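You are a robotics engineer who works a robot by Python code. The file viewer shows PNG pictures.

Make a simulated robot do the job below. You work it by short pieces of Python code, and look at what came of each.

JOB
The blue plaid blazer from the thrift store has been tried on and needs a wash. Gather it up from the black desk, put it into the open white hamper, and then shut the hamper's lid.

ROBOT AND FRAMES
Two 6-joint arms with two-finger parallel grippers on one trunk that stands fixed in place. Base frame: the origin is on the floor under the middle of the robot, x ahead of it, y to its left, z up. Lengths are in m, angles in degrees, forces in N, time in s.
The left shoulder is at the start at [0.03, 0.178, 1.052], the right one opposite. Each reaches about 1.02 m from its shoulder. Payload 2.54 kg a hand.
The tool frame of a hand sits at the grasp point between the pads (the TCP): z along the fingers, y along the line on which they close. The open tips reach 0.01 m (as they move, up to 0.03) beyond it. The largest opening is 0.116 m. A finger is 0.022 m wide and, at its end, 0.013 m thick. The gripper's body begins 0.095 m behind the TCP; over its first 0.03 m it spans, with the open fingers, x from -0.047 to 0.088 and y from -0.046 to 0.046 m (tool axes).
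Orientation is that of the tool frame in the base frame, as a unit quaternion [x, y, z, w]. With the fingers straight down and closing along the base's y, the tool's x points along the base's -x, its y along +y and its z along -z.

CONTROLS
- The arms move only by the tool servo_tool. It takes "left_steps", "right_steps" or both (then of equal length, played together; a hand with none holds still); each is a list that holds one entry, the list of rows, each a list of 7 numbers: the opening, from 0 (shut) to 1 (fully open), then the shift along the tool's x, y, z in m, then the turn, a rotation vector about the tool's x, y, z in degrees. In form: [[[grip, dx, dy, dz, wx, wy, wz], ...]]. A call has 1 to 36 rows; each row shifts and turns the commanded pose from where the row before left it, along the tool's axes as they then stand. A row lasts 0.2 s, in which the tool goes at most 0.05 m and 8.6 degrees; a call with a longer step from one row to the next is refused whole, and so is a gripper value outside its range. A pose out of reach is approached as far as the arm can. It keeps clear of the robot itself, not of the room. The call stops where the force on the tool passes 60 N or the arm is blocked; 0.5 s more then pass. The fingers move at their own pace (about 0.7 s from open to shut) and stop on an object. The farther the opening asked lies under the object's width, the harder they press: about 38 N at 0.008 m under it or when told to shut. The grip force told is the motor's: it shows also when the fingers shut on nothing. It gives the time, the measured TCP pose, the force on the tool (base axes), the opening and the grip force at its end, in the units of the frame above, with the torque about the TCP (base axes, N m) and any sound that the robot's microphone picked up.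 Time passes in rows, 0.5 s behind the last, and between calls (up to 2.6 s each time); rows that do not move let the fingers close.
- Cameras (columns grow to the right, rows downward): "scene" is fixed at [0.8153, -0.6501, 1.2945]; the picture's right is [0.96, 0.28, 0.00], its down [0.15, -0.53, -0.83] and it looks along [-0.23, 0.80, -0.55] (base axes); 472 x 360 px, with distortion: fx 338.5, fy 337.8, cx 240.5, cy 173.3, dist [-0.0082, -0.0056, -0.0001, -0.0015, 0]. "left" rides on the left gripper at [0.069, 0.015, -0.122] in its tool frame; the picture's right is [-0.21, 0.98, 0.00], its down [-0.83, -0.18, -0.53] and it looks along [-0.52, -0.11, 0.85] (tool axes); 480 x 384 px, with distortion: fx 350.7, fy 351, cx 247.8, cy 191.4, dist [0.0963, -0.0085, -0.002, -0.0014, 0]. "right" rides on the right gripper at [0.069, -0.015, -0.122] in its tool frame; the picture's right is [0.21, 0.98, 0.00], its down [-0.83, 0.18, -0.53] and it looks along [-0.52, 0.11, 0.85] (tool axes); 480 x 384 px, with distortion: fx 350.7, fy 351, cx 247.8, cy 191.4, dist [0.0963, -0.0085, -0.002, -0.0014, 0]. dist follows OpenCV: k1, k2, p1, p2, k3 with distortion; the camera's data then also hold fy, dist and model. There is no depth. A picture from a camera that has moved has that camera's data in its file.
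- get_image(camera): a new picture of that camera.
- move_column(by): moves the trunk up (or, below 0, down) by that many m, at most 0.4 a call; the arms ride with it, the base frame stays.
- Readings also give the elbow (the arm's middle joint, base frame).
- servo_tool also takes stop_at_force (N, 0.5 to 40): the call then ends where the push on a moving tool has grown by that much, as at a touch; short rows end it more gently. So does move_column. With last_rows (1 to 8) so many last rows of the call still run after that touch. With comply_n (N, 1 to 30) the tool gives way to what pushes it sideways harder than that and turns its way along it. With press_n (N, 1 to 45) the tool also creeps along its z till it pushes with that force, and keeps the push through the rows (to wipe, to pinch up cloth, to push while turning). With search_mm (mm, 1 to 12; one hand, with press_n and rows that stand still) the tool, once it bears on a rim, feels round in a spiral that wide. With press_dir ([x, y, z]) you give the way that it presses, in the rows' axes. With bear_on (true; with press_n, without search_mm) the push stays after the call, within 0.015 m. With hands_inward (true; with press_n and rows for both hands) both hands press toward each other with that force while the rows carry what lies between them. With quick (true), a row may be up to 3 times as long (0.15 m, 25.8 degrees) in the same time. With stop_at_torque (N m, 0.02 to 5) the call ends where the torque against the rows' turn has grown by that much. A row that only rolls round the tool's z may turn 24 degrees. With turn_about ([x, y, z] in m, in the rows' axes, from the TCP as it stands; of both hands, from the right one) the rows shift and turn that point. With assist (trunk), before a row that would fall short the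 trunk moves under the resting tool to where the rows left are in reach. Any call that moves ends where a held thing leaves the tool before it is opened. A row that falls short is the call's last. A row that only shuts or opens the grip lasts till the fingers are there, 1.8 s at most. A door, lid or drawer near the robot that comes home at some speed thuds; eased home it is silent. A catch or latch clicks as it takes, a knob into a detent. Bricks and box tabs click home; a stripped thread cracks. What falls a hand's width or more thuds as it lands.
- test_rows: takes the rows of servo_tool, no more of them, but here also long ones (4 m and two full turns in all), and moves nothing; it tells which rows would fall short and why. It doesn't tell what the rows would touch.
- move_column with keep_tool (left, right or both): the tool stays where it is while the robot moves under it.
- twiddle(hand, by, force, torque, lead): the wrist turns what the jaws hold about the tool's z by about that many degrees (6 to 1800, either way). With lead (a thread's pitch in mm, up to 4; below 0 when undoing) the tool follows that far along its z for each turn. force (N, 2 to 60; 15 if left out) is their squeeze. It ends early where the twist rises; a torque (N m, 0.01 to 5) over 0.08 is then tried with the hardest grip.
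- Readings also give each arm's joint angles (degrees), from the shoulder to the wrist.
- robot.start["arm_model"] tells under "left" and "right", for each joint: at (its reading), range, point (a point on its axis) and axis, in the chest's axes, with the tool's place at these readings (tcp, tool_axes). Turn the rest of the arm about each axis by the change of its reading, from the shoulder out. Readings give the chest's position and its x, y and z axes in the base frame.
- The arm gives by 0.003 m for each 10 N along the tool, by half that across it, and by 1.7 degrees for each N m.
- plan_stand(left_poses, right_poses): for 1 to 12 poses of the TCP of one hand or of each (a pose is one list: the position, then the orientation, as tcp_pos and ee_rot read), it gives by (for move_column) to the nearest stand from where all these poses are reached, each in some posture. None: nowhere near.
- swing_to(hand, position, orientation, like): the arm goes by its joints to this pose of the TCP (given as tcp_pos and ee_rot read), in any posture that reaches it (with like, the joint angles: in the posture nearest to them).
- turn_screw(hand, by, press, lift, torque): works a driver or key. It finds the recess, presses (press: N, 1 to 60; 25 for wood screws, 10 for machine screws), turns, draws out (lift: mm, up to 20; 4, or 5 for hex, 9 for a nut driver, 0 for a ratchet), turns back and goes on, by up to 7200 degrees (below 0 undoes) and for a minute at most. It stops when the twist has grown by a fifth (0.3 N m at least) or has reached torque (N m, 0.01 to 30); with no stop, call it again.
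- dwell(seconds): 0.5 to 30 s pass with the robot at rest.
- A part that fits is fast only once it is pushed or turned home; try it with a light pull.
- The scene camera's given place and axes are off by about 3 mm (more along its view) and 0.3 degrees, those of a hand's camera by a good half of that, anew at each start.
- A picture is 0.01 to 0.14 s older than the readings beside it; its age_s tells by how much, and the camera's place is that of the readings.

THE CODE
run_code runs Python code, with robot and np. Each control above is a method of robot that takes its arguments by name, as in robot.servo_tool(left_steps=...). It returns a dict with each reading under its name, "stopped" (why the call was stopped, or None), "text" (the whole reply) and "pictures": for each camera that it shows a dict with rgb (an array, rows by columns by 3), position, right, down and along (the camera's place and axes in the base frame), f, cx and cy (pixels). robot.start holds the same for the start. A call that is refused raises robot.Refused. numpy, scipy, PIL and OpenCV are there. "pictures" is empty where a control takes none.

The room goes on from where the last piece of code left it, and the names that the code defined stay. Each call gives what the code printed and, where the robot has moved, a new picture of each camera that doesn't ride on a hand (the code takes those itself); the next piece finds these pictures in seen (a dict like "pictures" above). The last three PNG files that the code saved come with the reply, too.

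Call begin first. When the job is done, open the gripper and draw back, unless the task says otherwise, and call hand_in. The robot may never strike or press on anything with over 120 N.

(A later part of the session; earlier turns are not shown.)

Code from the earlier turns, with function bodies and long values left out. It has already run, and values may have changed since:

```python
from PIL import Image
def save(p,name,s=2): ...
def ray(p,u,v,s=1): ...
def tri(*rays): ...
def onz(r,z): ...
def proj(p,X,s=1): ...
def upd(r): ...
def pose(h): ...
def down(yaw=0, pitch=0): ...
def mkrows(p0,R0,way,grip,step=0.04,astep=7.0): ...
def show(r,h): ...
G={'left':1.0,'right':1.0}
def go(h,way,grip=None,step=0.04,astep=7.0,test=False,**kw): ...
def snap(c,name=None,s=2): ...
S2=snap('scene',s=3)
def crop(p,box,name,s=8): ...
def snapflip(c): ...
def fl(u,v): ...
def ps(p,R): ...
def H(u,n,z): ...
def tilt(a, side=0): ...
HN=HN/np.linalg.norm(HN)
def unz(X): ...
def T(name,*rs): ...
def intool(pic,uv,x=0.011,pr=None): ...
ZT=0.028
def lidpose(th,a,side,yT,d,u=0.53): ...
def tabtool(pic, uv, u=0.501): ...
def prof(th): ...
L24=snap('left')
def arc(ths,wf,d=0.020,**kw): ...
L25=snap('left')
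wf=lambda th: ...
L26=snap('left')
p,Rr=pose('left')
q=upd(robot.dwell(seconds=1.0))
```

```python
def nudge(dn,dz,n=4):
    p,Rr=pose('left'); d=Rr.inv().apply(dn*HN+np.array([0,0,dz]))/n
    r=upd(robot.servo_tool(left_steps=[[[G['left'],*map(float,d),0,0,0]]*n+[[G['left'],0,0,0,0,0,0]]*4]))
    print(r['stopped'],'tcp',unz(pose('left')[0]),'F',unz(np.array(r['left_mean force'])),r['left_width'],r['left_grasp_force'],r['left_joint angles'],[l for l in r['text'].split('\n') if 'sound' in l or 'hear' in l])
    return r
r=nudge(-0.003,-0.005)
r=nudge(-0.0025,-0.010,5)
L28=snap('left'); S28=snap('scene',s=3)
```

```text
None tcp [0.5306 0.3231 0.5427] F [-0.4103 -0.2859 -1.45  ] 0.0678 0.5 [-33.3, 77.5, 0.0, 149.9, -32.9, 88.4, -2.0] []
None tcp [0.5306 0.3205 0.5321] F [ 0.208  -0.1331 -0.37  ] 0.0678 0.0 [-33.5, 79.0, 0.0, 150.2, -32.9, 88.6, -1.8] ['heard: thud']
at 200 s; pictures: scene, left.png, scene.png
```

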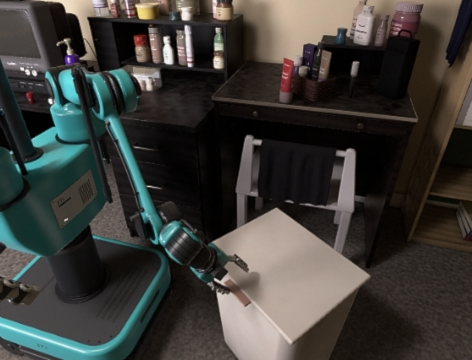

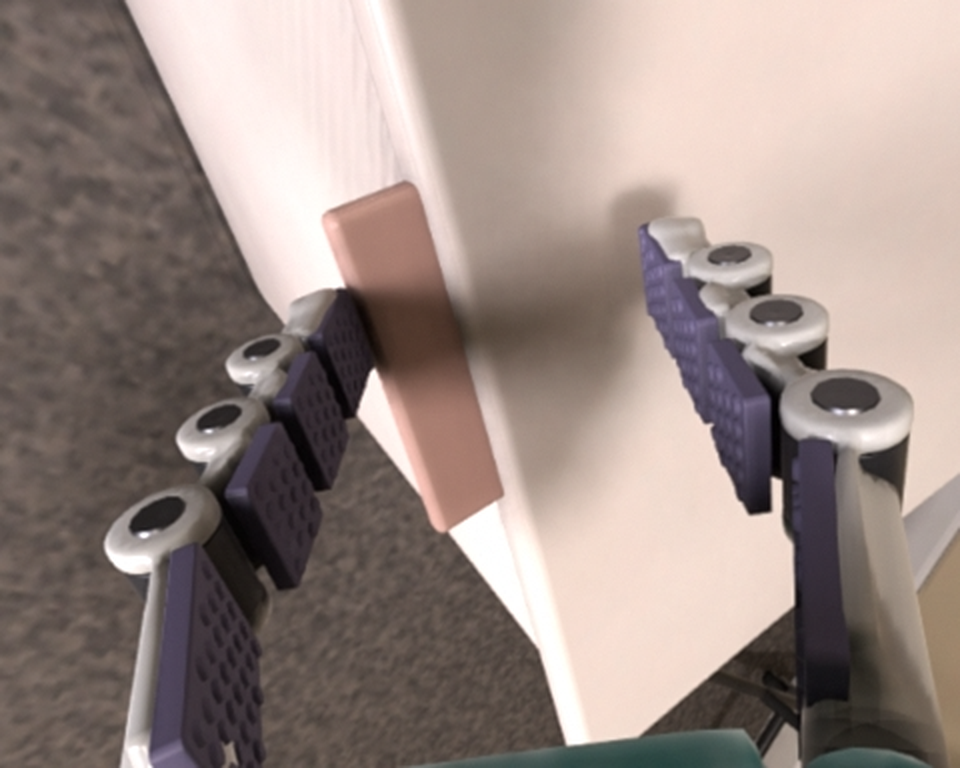

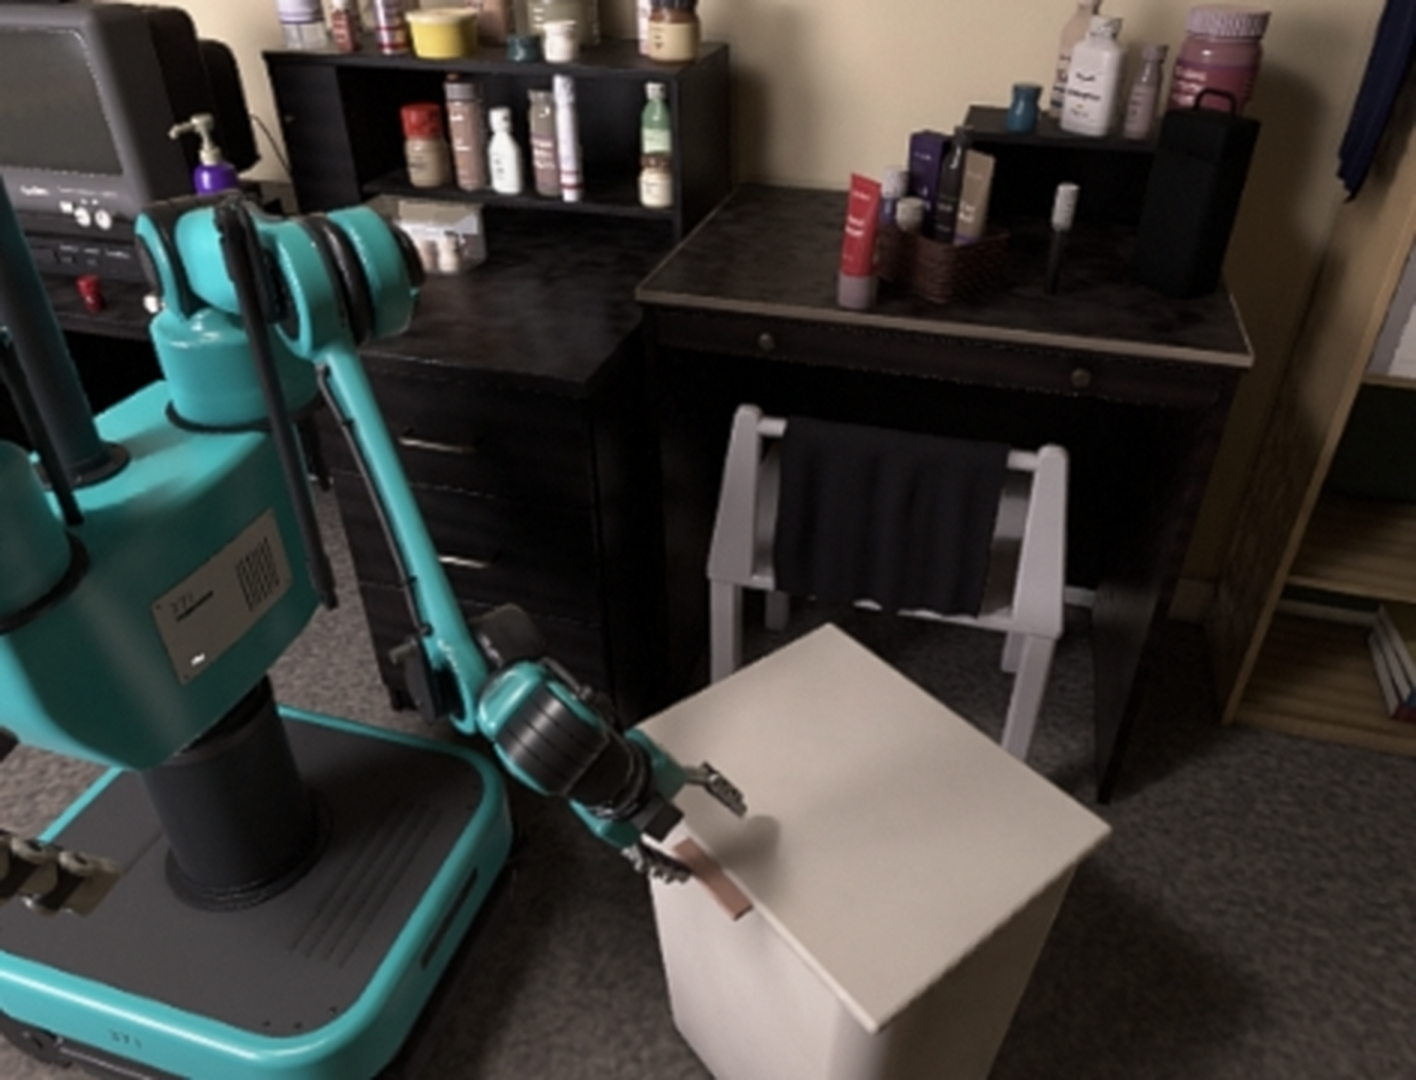

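```python
print(r['text'])
tabtool(L28,(333,220))
p,Rr=pose('left')
r=go('left',[(p-0.015*HN+np.array([0,0,0.002]),Rr),(p-0.045*HN+np.array([0,0,0.03]),Rr)],step=0.005,stop_at_force=5)
L29=snap('left'); S29=snap('scene',s=3); R29=snapflip('right')
```

```text
time: 200.3
left_tcp_pos: [0.6176, -0.0527, 0.5321]
left_ee_rot: [0.295, 0.912, 0.27, 0.087]
left_force: [-0.1, -0.3, 0.7]
left_mean force: [0.09, -0.23, -0.37]
left_wrist_torque: [0.03, 0.05, 0.01]
left_width: 0.0678
left_grasp_force: 0.0
left_joint angles: [-33.5, 79.0, 0.0, 150.2, -32.9, 88.6, -1.8]
left_elbow: [0.3184, -0.0148, 1.0239]
right_tcp_pos: [0.3996, -0.4243, 0.9066]
right_ee_rot: [-0.52, 0.815, 0.139, 0.216]
right_force: [0.1, 0.2, 0.8]
right_mean force: [0.05, -0.01, 0.06]
right_wrist_torque: [-0.03, 0.0, 0.01]
right_width: 0.1159
right_grasp_force: 0.0
right_joint angles: [48.3, 16.2, 0.0, 122.2, 27.7, 101.4, -110.7]
right_elbow: [0.0971, -0.2523, 1.2986]
left joints allow a turn about the tool's z of: [170.0, -170.0]
trunk travel left (down, up): [-0.005, 0.535]
chest position: [0.0026, -0.0024, 0.9544]
chest axes: [[1.0, 0.0, -0.0028], [0.0, 1.0, 0.0019], [0.0028, -0.0019, 1.0]]
heard: thud
unz [0.501  0.3066 0.5084] theta 4.1 r 0.3553 tool [ 0.0006 -0.0245  0.0123]
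t 203.4 stopped None {'tcp_pos': [0.592, -0.087, 0.5618], 'ee_rot': [0.295, 0.912, 0.27, 0.087], 'force': [0.2, -0.3, 0.1], 'wrist_torque': [-0.01, 0.01, -0.02], 'width': 0.0678, 'grasp_force': 0.1, 'joint angles': [-37.7, 74.6, 0.0, 149.1, -33.0, 90.8, 1.7], 'elbow': [0.2985, -0.0305, 1.0513]} []
at 203 s; pictures: scene, left.png, scene.png, right.png
```

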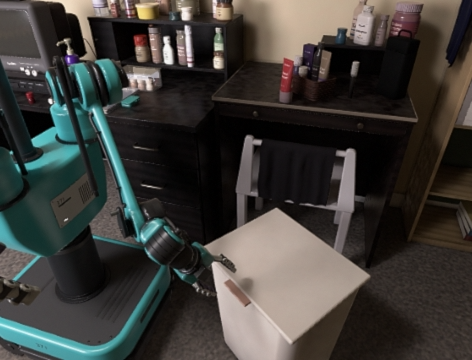

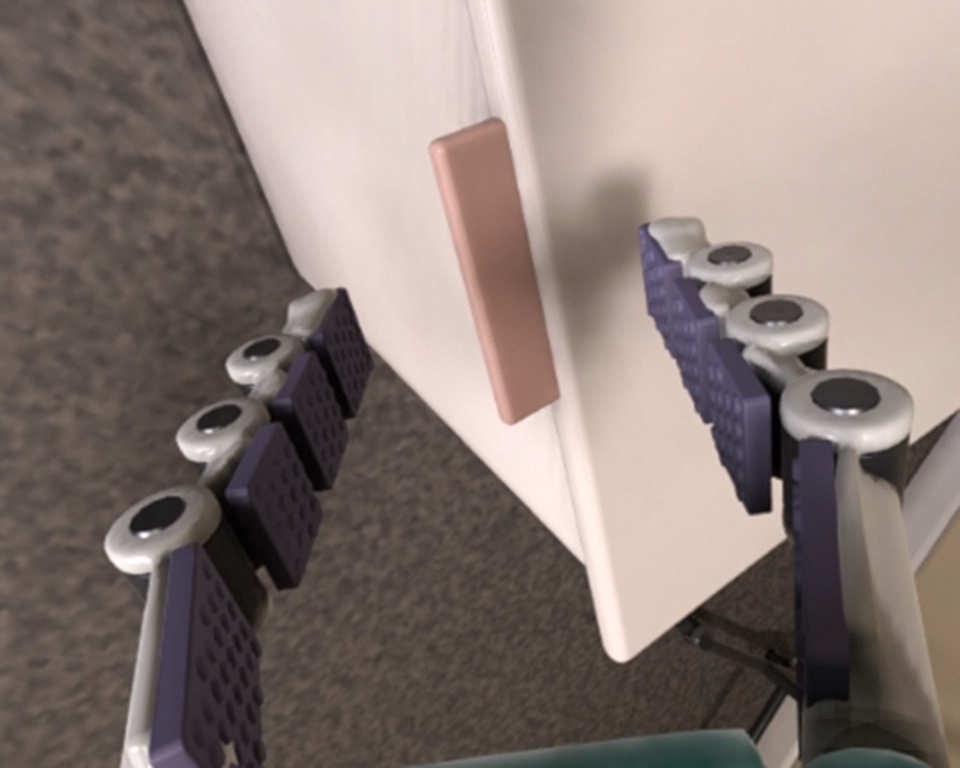

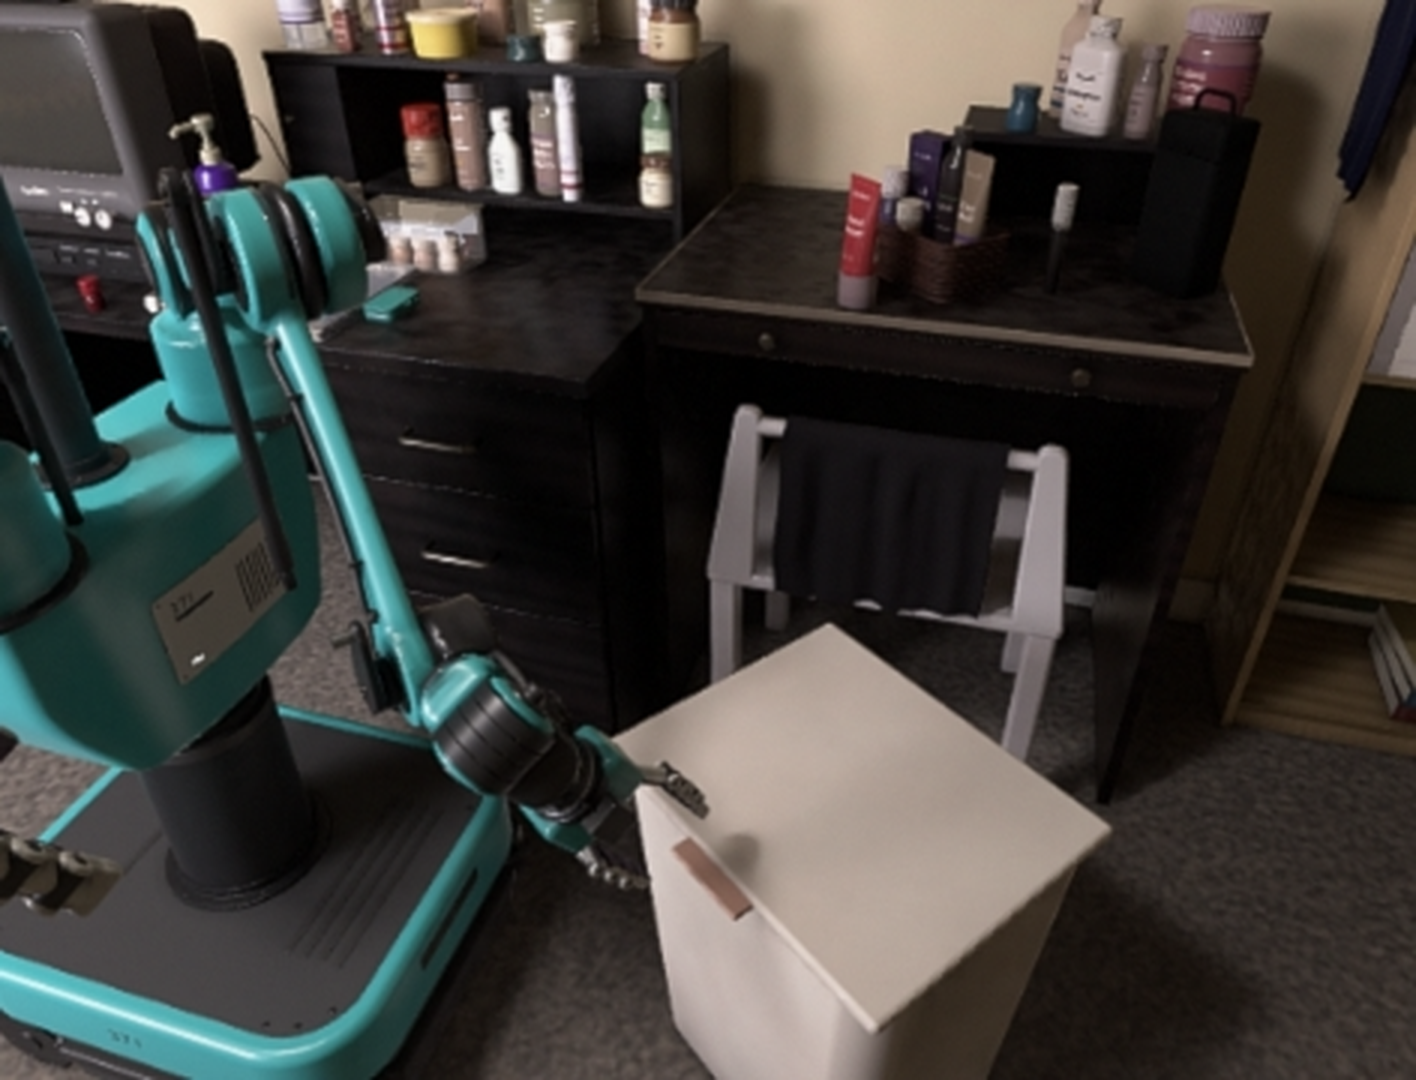

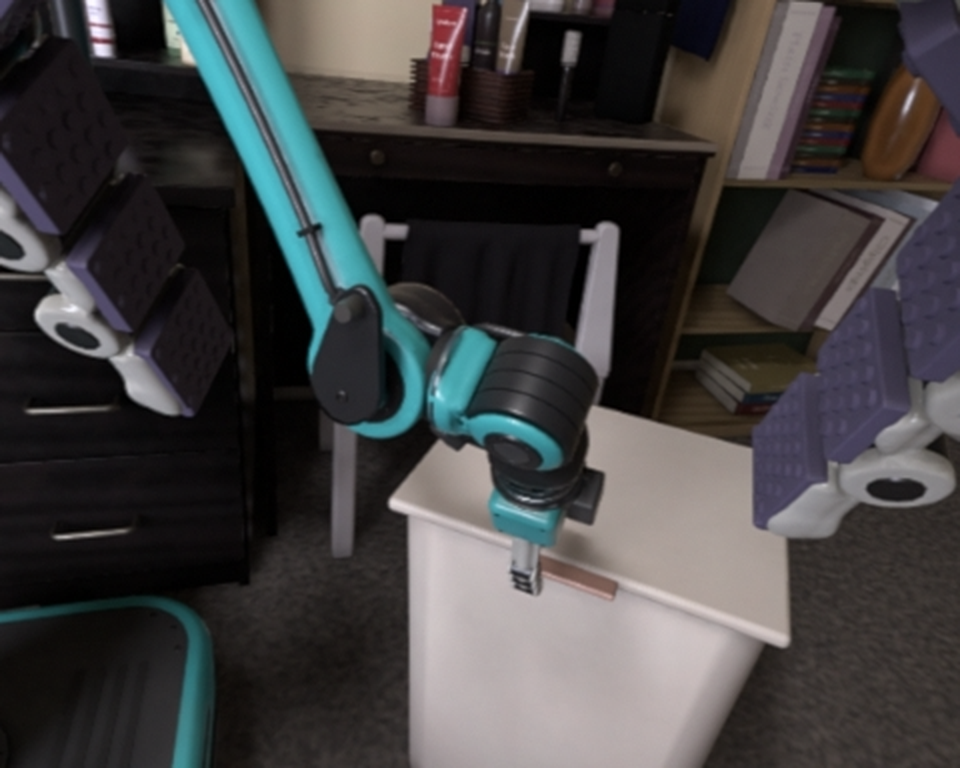

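```python
T('front far corner',ray(S29,875,1030,3),ray(R29,*fl(786,641),2),ray(L29,623,658,2))
T('tab near',ray(S29,673,851,3),ray(L29,436,148,2))
T('tab near LL',ray(L28,331,219,2),ray(L29,436,148,2))
T('tab far',ray(S29,735,918,3),ray(L29,509,420,2),ray(R29,*fl(613,596),2))
p,Rr=pose('left')
r=go('left',[(p+np.array([0,0,0.12])-0.01*HN,Rr),([0.46,0.12,0.85],down(-10))],grip=1.0,step=0.025,astep=5)
L30=snap('left'); S30=snap('scene',s=3); R30=snapflip('right')
crop({'rgb':R30['rgb'][::-1,::-1].copy()},(180,180,410,350),'right.png',5)
```

```text
front far corner [0.7557 0.3363 0.4927] [0.0036, 0.0027, 0.0019]
tab near [0.5066 0.3095 0.4876] [0.0014, 0.0014]
tab near LL [0.5082 0.3137 0.482 ] [0.0001, 0.0001]
tab far [0.6029 0.311  0.4919] [0.0032, 0.0025, 0.0043]
t 208.4 stopped None {'tcp_pos': [0.46, 0.1195, 0.8487], 'ee_rot': [0.089, 0.996, -0.001, 0.0], 'force': [-0.3, -0.5, 0.2], 'wrist_torque': [-0.02, 0.01, 0.0], 'width': 0.1157, 'grasp_force': 0.1, 'joint angles': [-7.7, 12.7, 0.0, 129.1, 0.2, 89.8, -2.5], 'elbow': [0.109, 0.1669, 1.3009]} []
at 208 s; pictures: scene, left.png, scene.png, right.png
```

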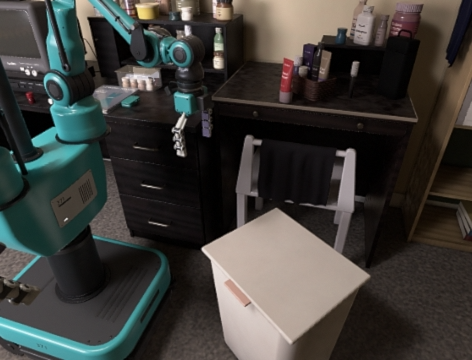

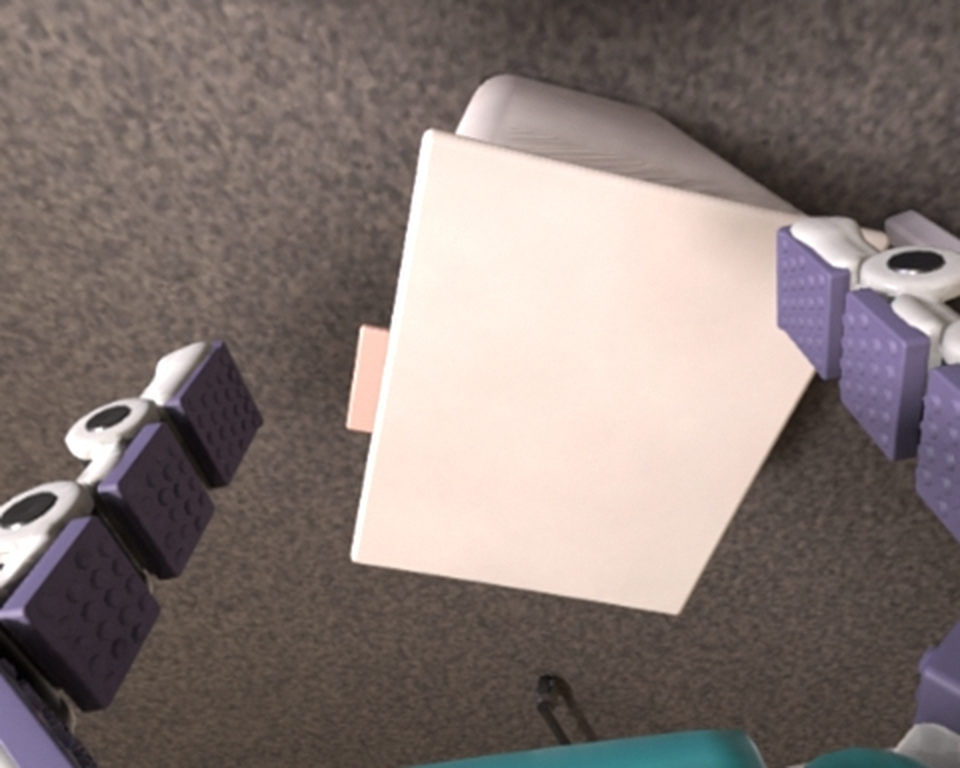

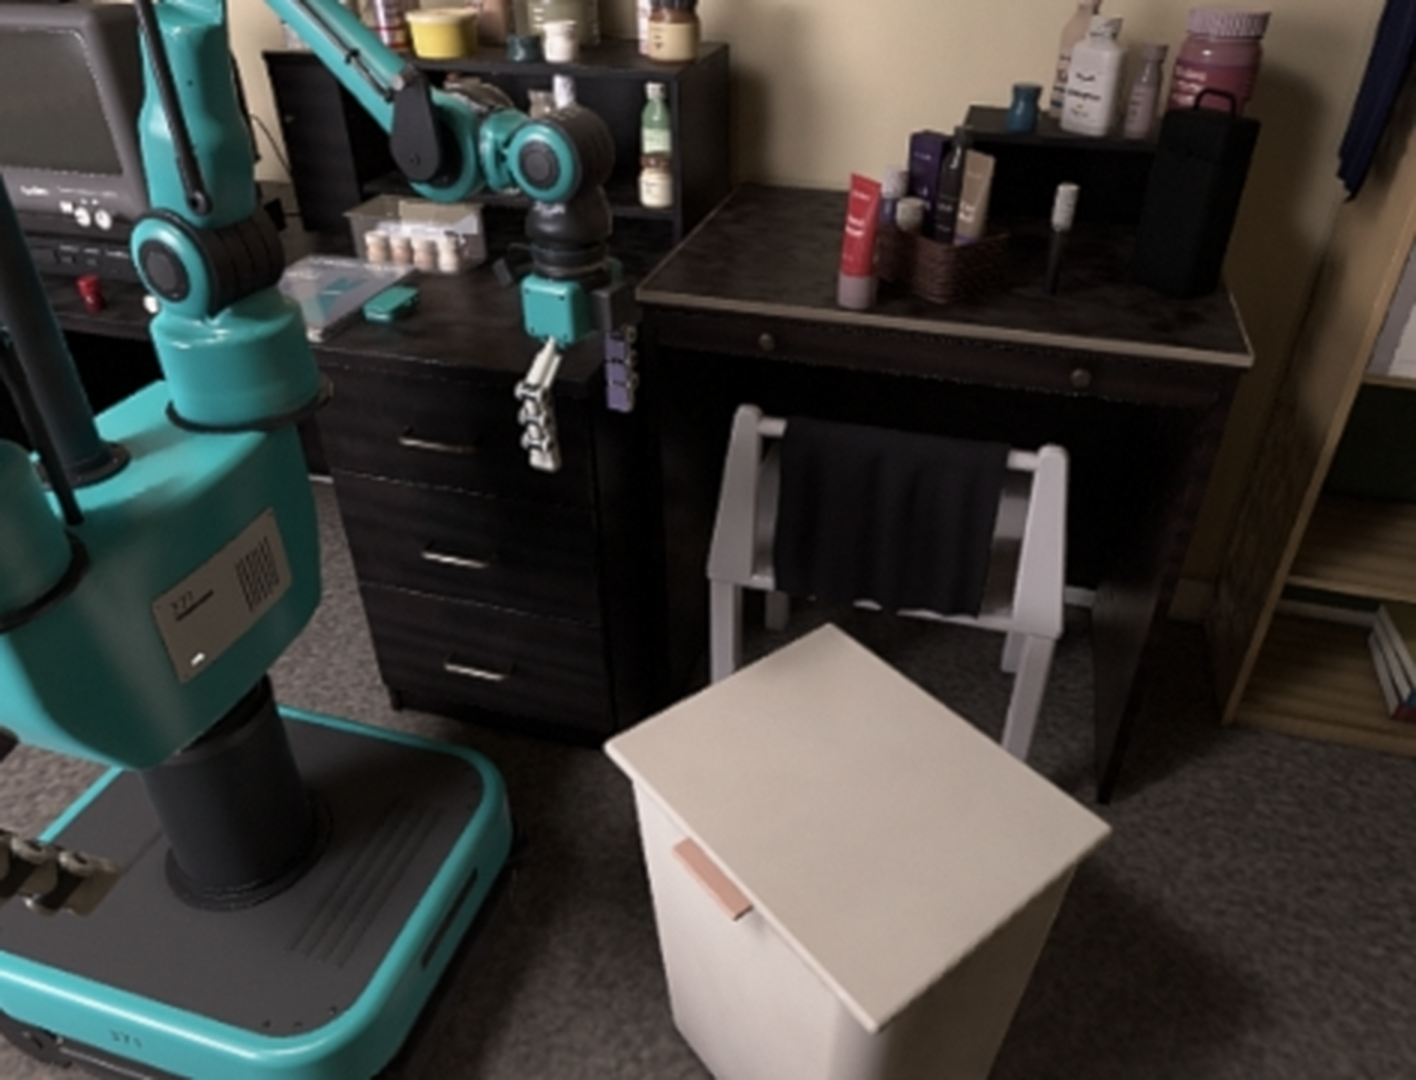

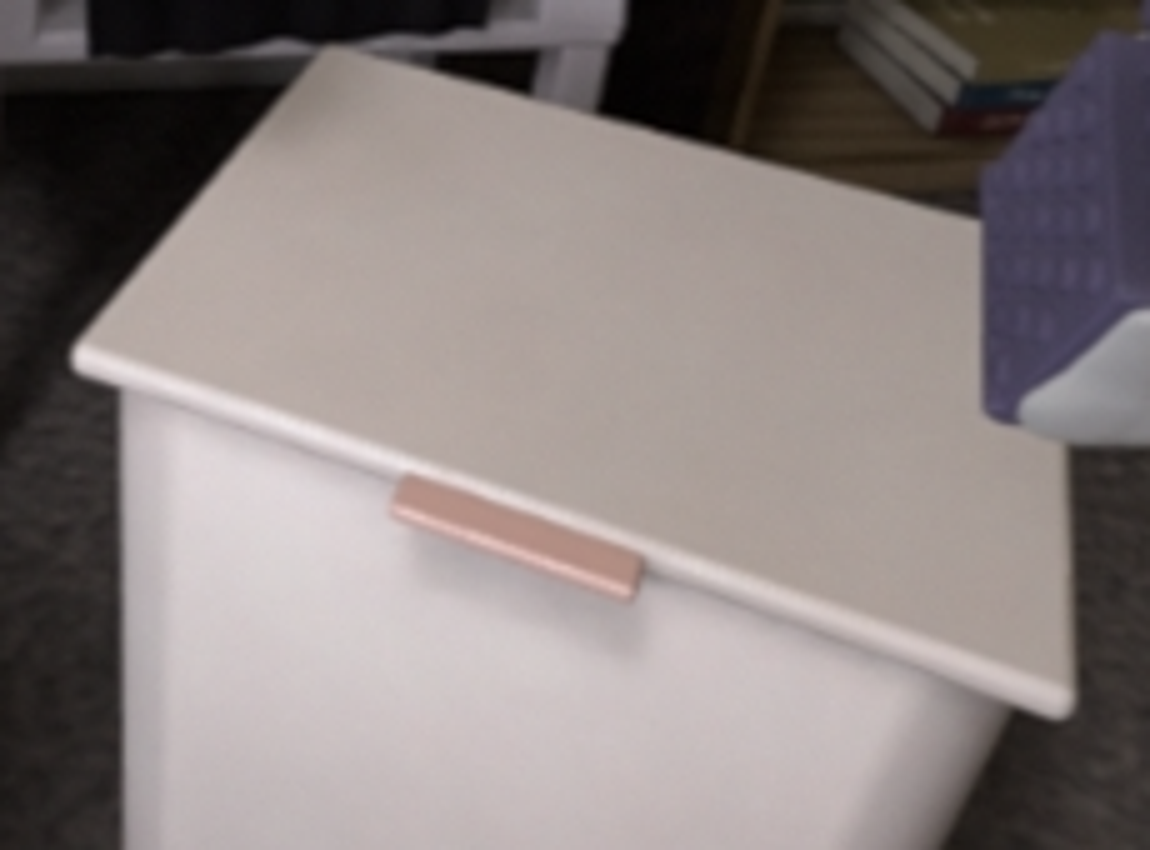

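```python
T('front far',ray(S30,875,1029,3),ray(L30,354,559,2))
T('back far',ray(S30,1110,828,3),ray(L30,680,612,2))
T('front near',ray(S30,607,747,3),ray(L30,428,132,2))
r=upd(robot.move_column(by=0.10)); print(r['text'])
S31=snap('scene')
a=np.hstack([S2['rgb'],S31['rgb']]); Image.fromarray(a).resize((a.shape[1]*2,a.shape[0]*2),Image.LANCZOS).save('scene.png')
```

```text
front far [0.7551 0.3354 0.4902] [0.0011, 0.0011]
back far [0.7514 0.6642 0.4908] [0.0014, 0.0014]
front near [0.3518 0.3326 0.4866] [0.0011, 0.0011]
time: 210.2
left_tcp_pos: [0.4604, 0.1186, 0.9464]
left_ee_rot: [0.089, 0.996, -0.001, 0.0]
left_force: [0.3, -0.5, -0.7]
left_wrist_torque: [-0.03, 0.03, 0.03]
left_width: 0.1157
left_grasp_force: 0.1
left_joint angles: [-7.6, 12.8, 0.0, 129.3, 0.2, 89.8, -2.5]
left_elbow: [0.1068, 0.1705, 1.4042]
right_tcp_pos: [0.4, -0.4248, 1.0048]
right_ee_rot: [-0.52, 0.815, 0.139, 0.216]
right_force: [0.3, 0.0, 0.0]
right_wrist_torque: [-0.02, 0.0, 0.0]
right_width: 0.1159
right_grasp_force: 0.1
right_joint angles: [48.4, 16.5, 0.0, 122.4, 27.7, 101.5, -110.7]
right_elbow: [0.0956, -0.2541, 1.3958]
trunk travel left (down, up): [-0.105, 0.435]
chest position: [0.0015, -0.003, 1.0555]
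chest axes: [[1.0, 0.0, -0.0023], [0.0, 1.0, 0.0011], [0.0023, -0.0011, 1.0]]
at 210 s; pictures: scene, scene.png
```

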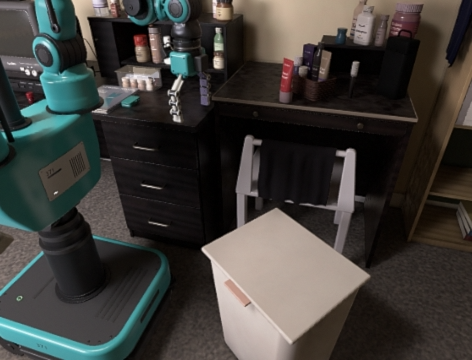

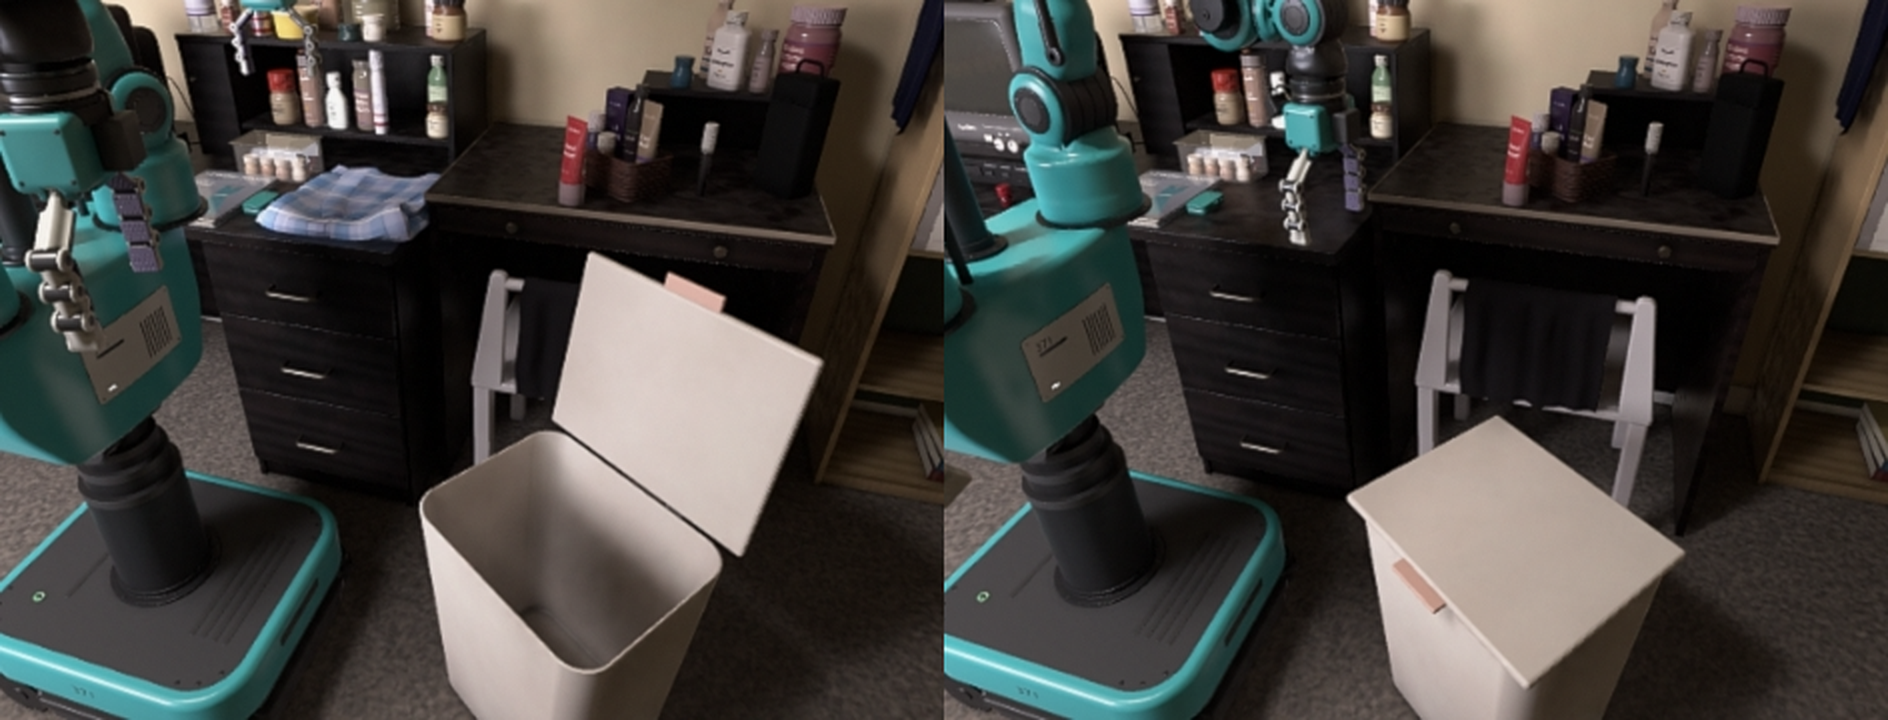

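Request:
hand_in()

```text
Handed in.
```

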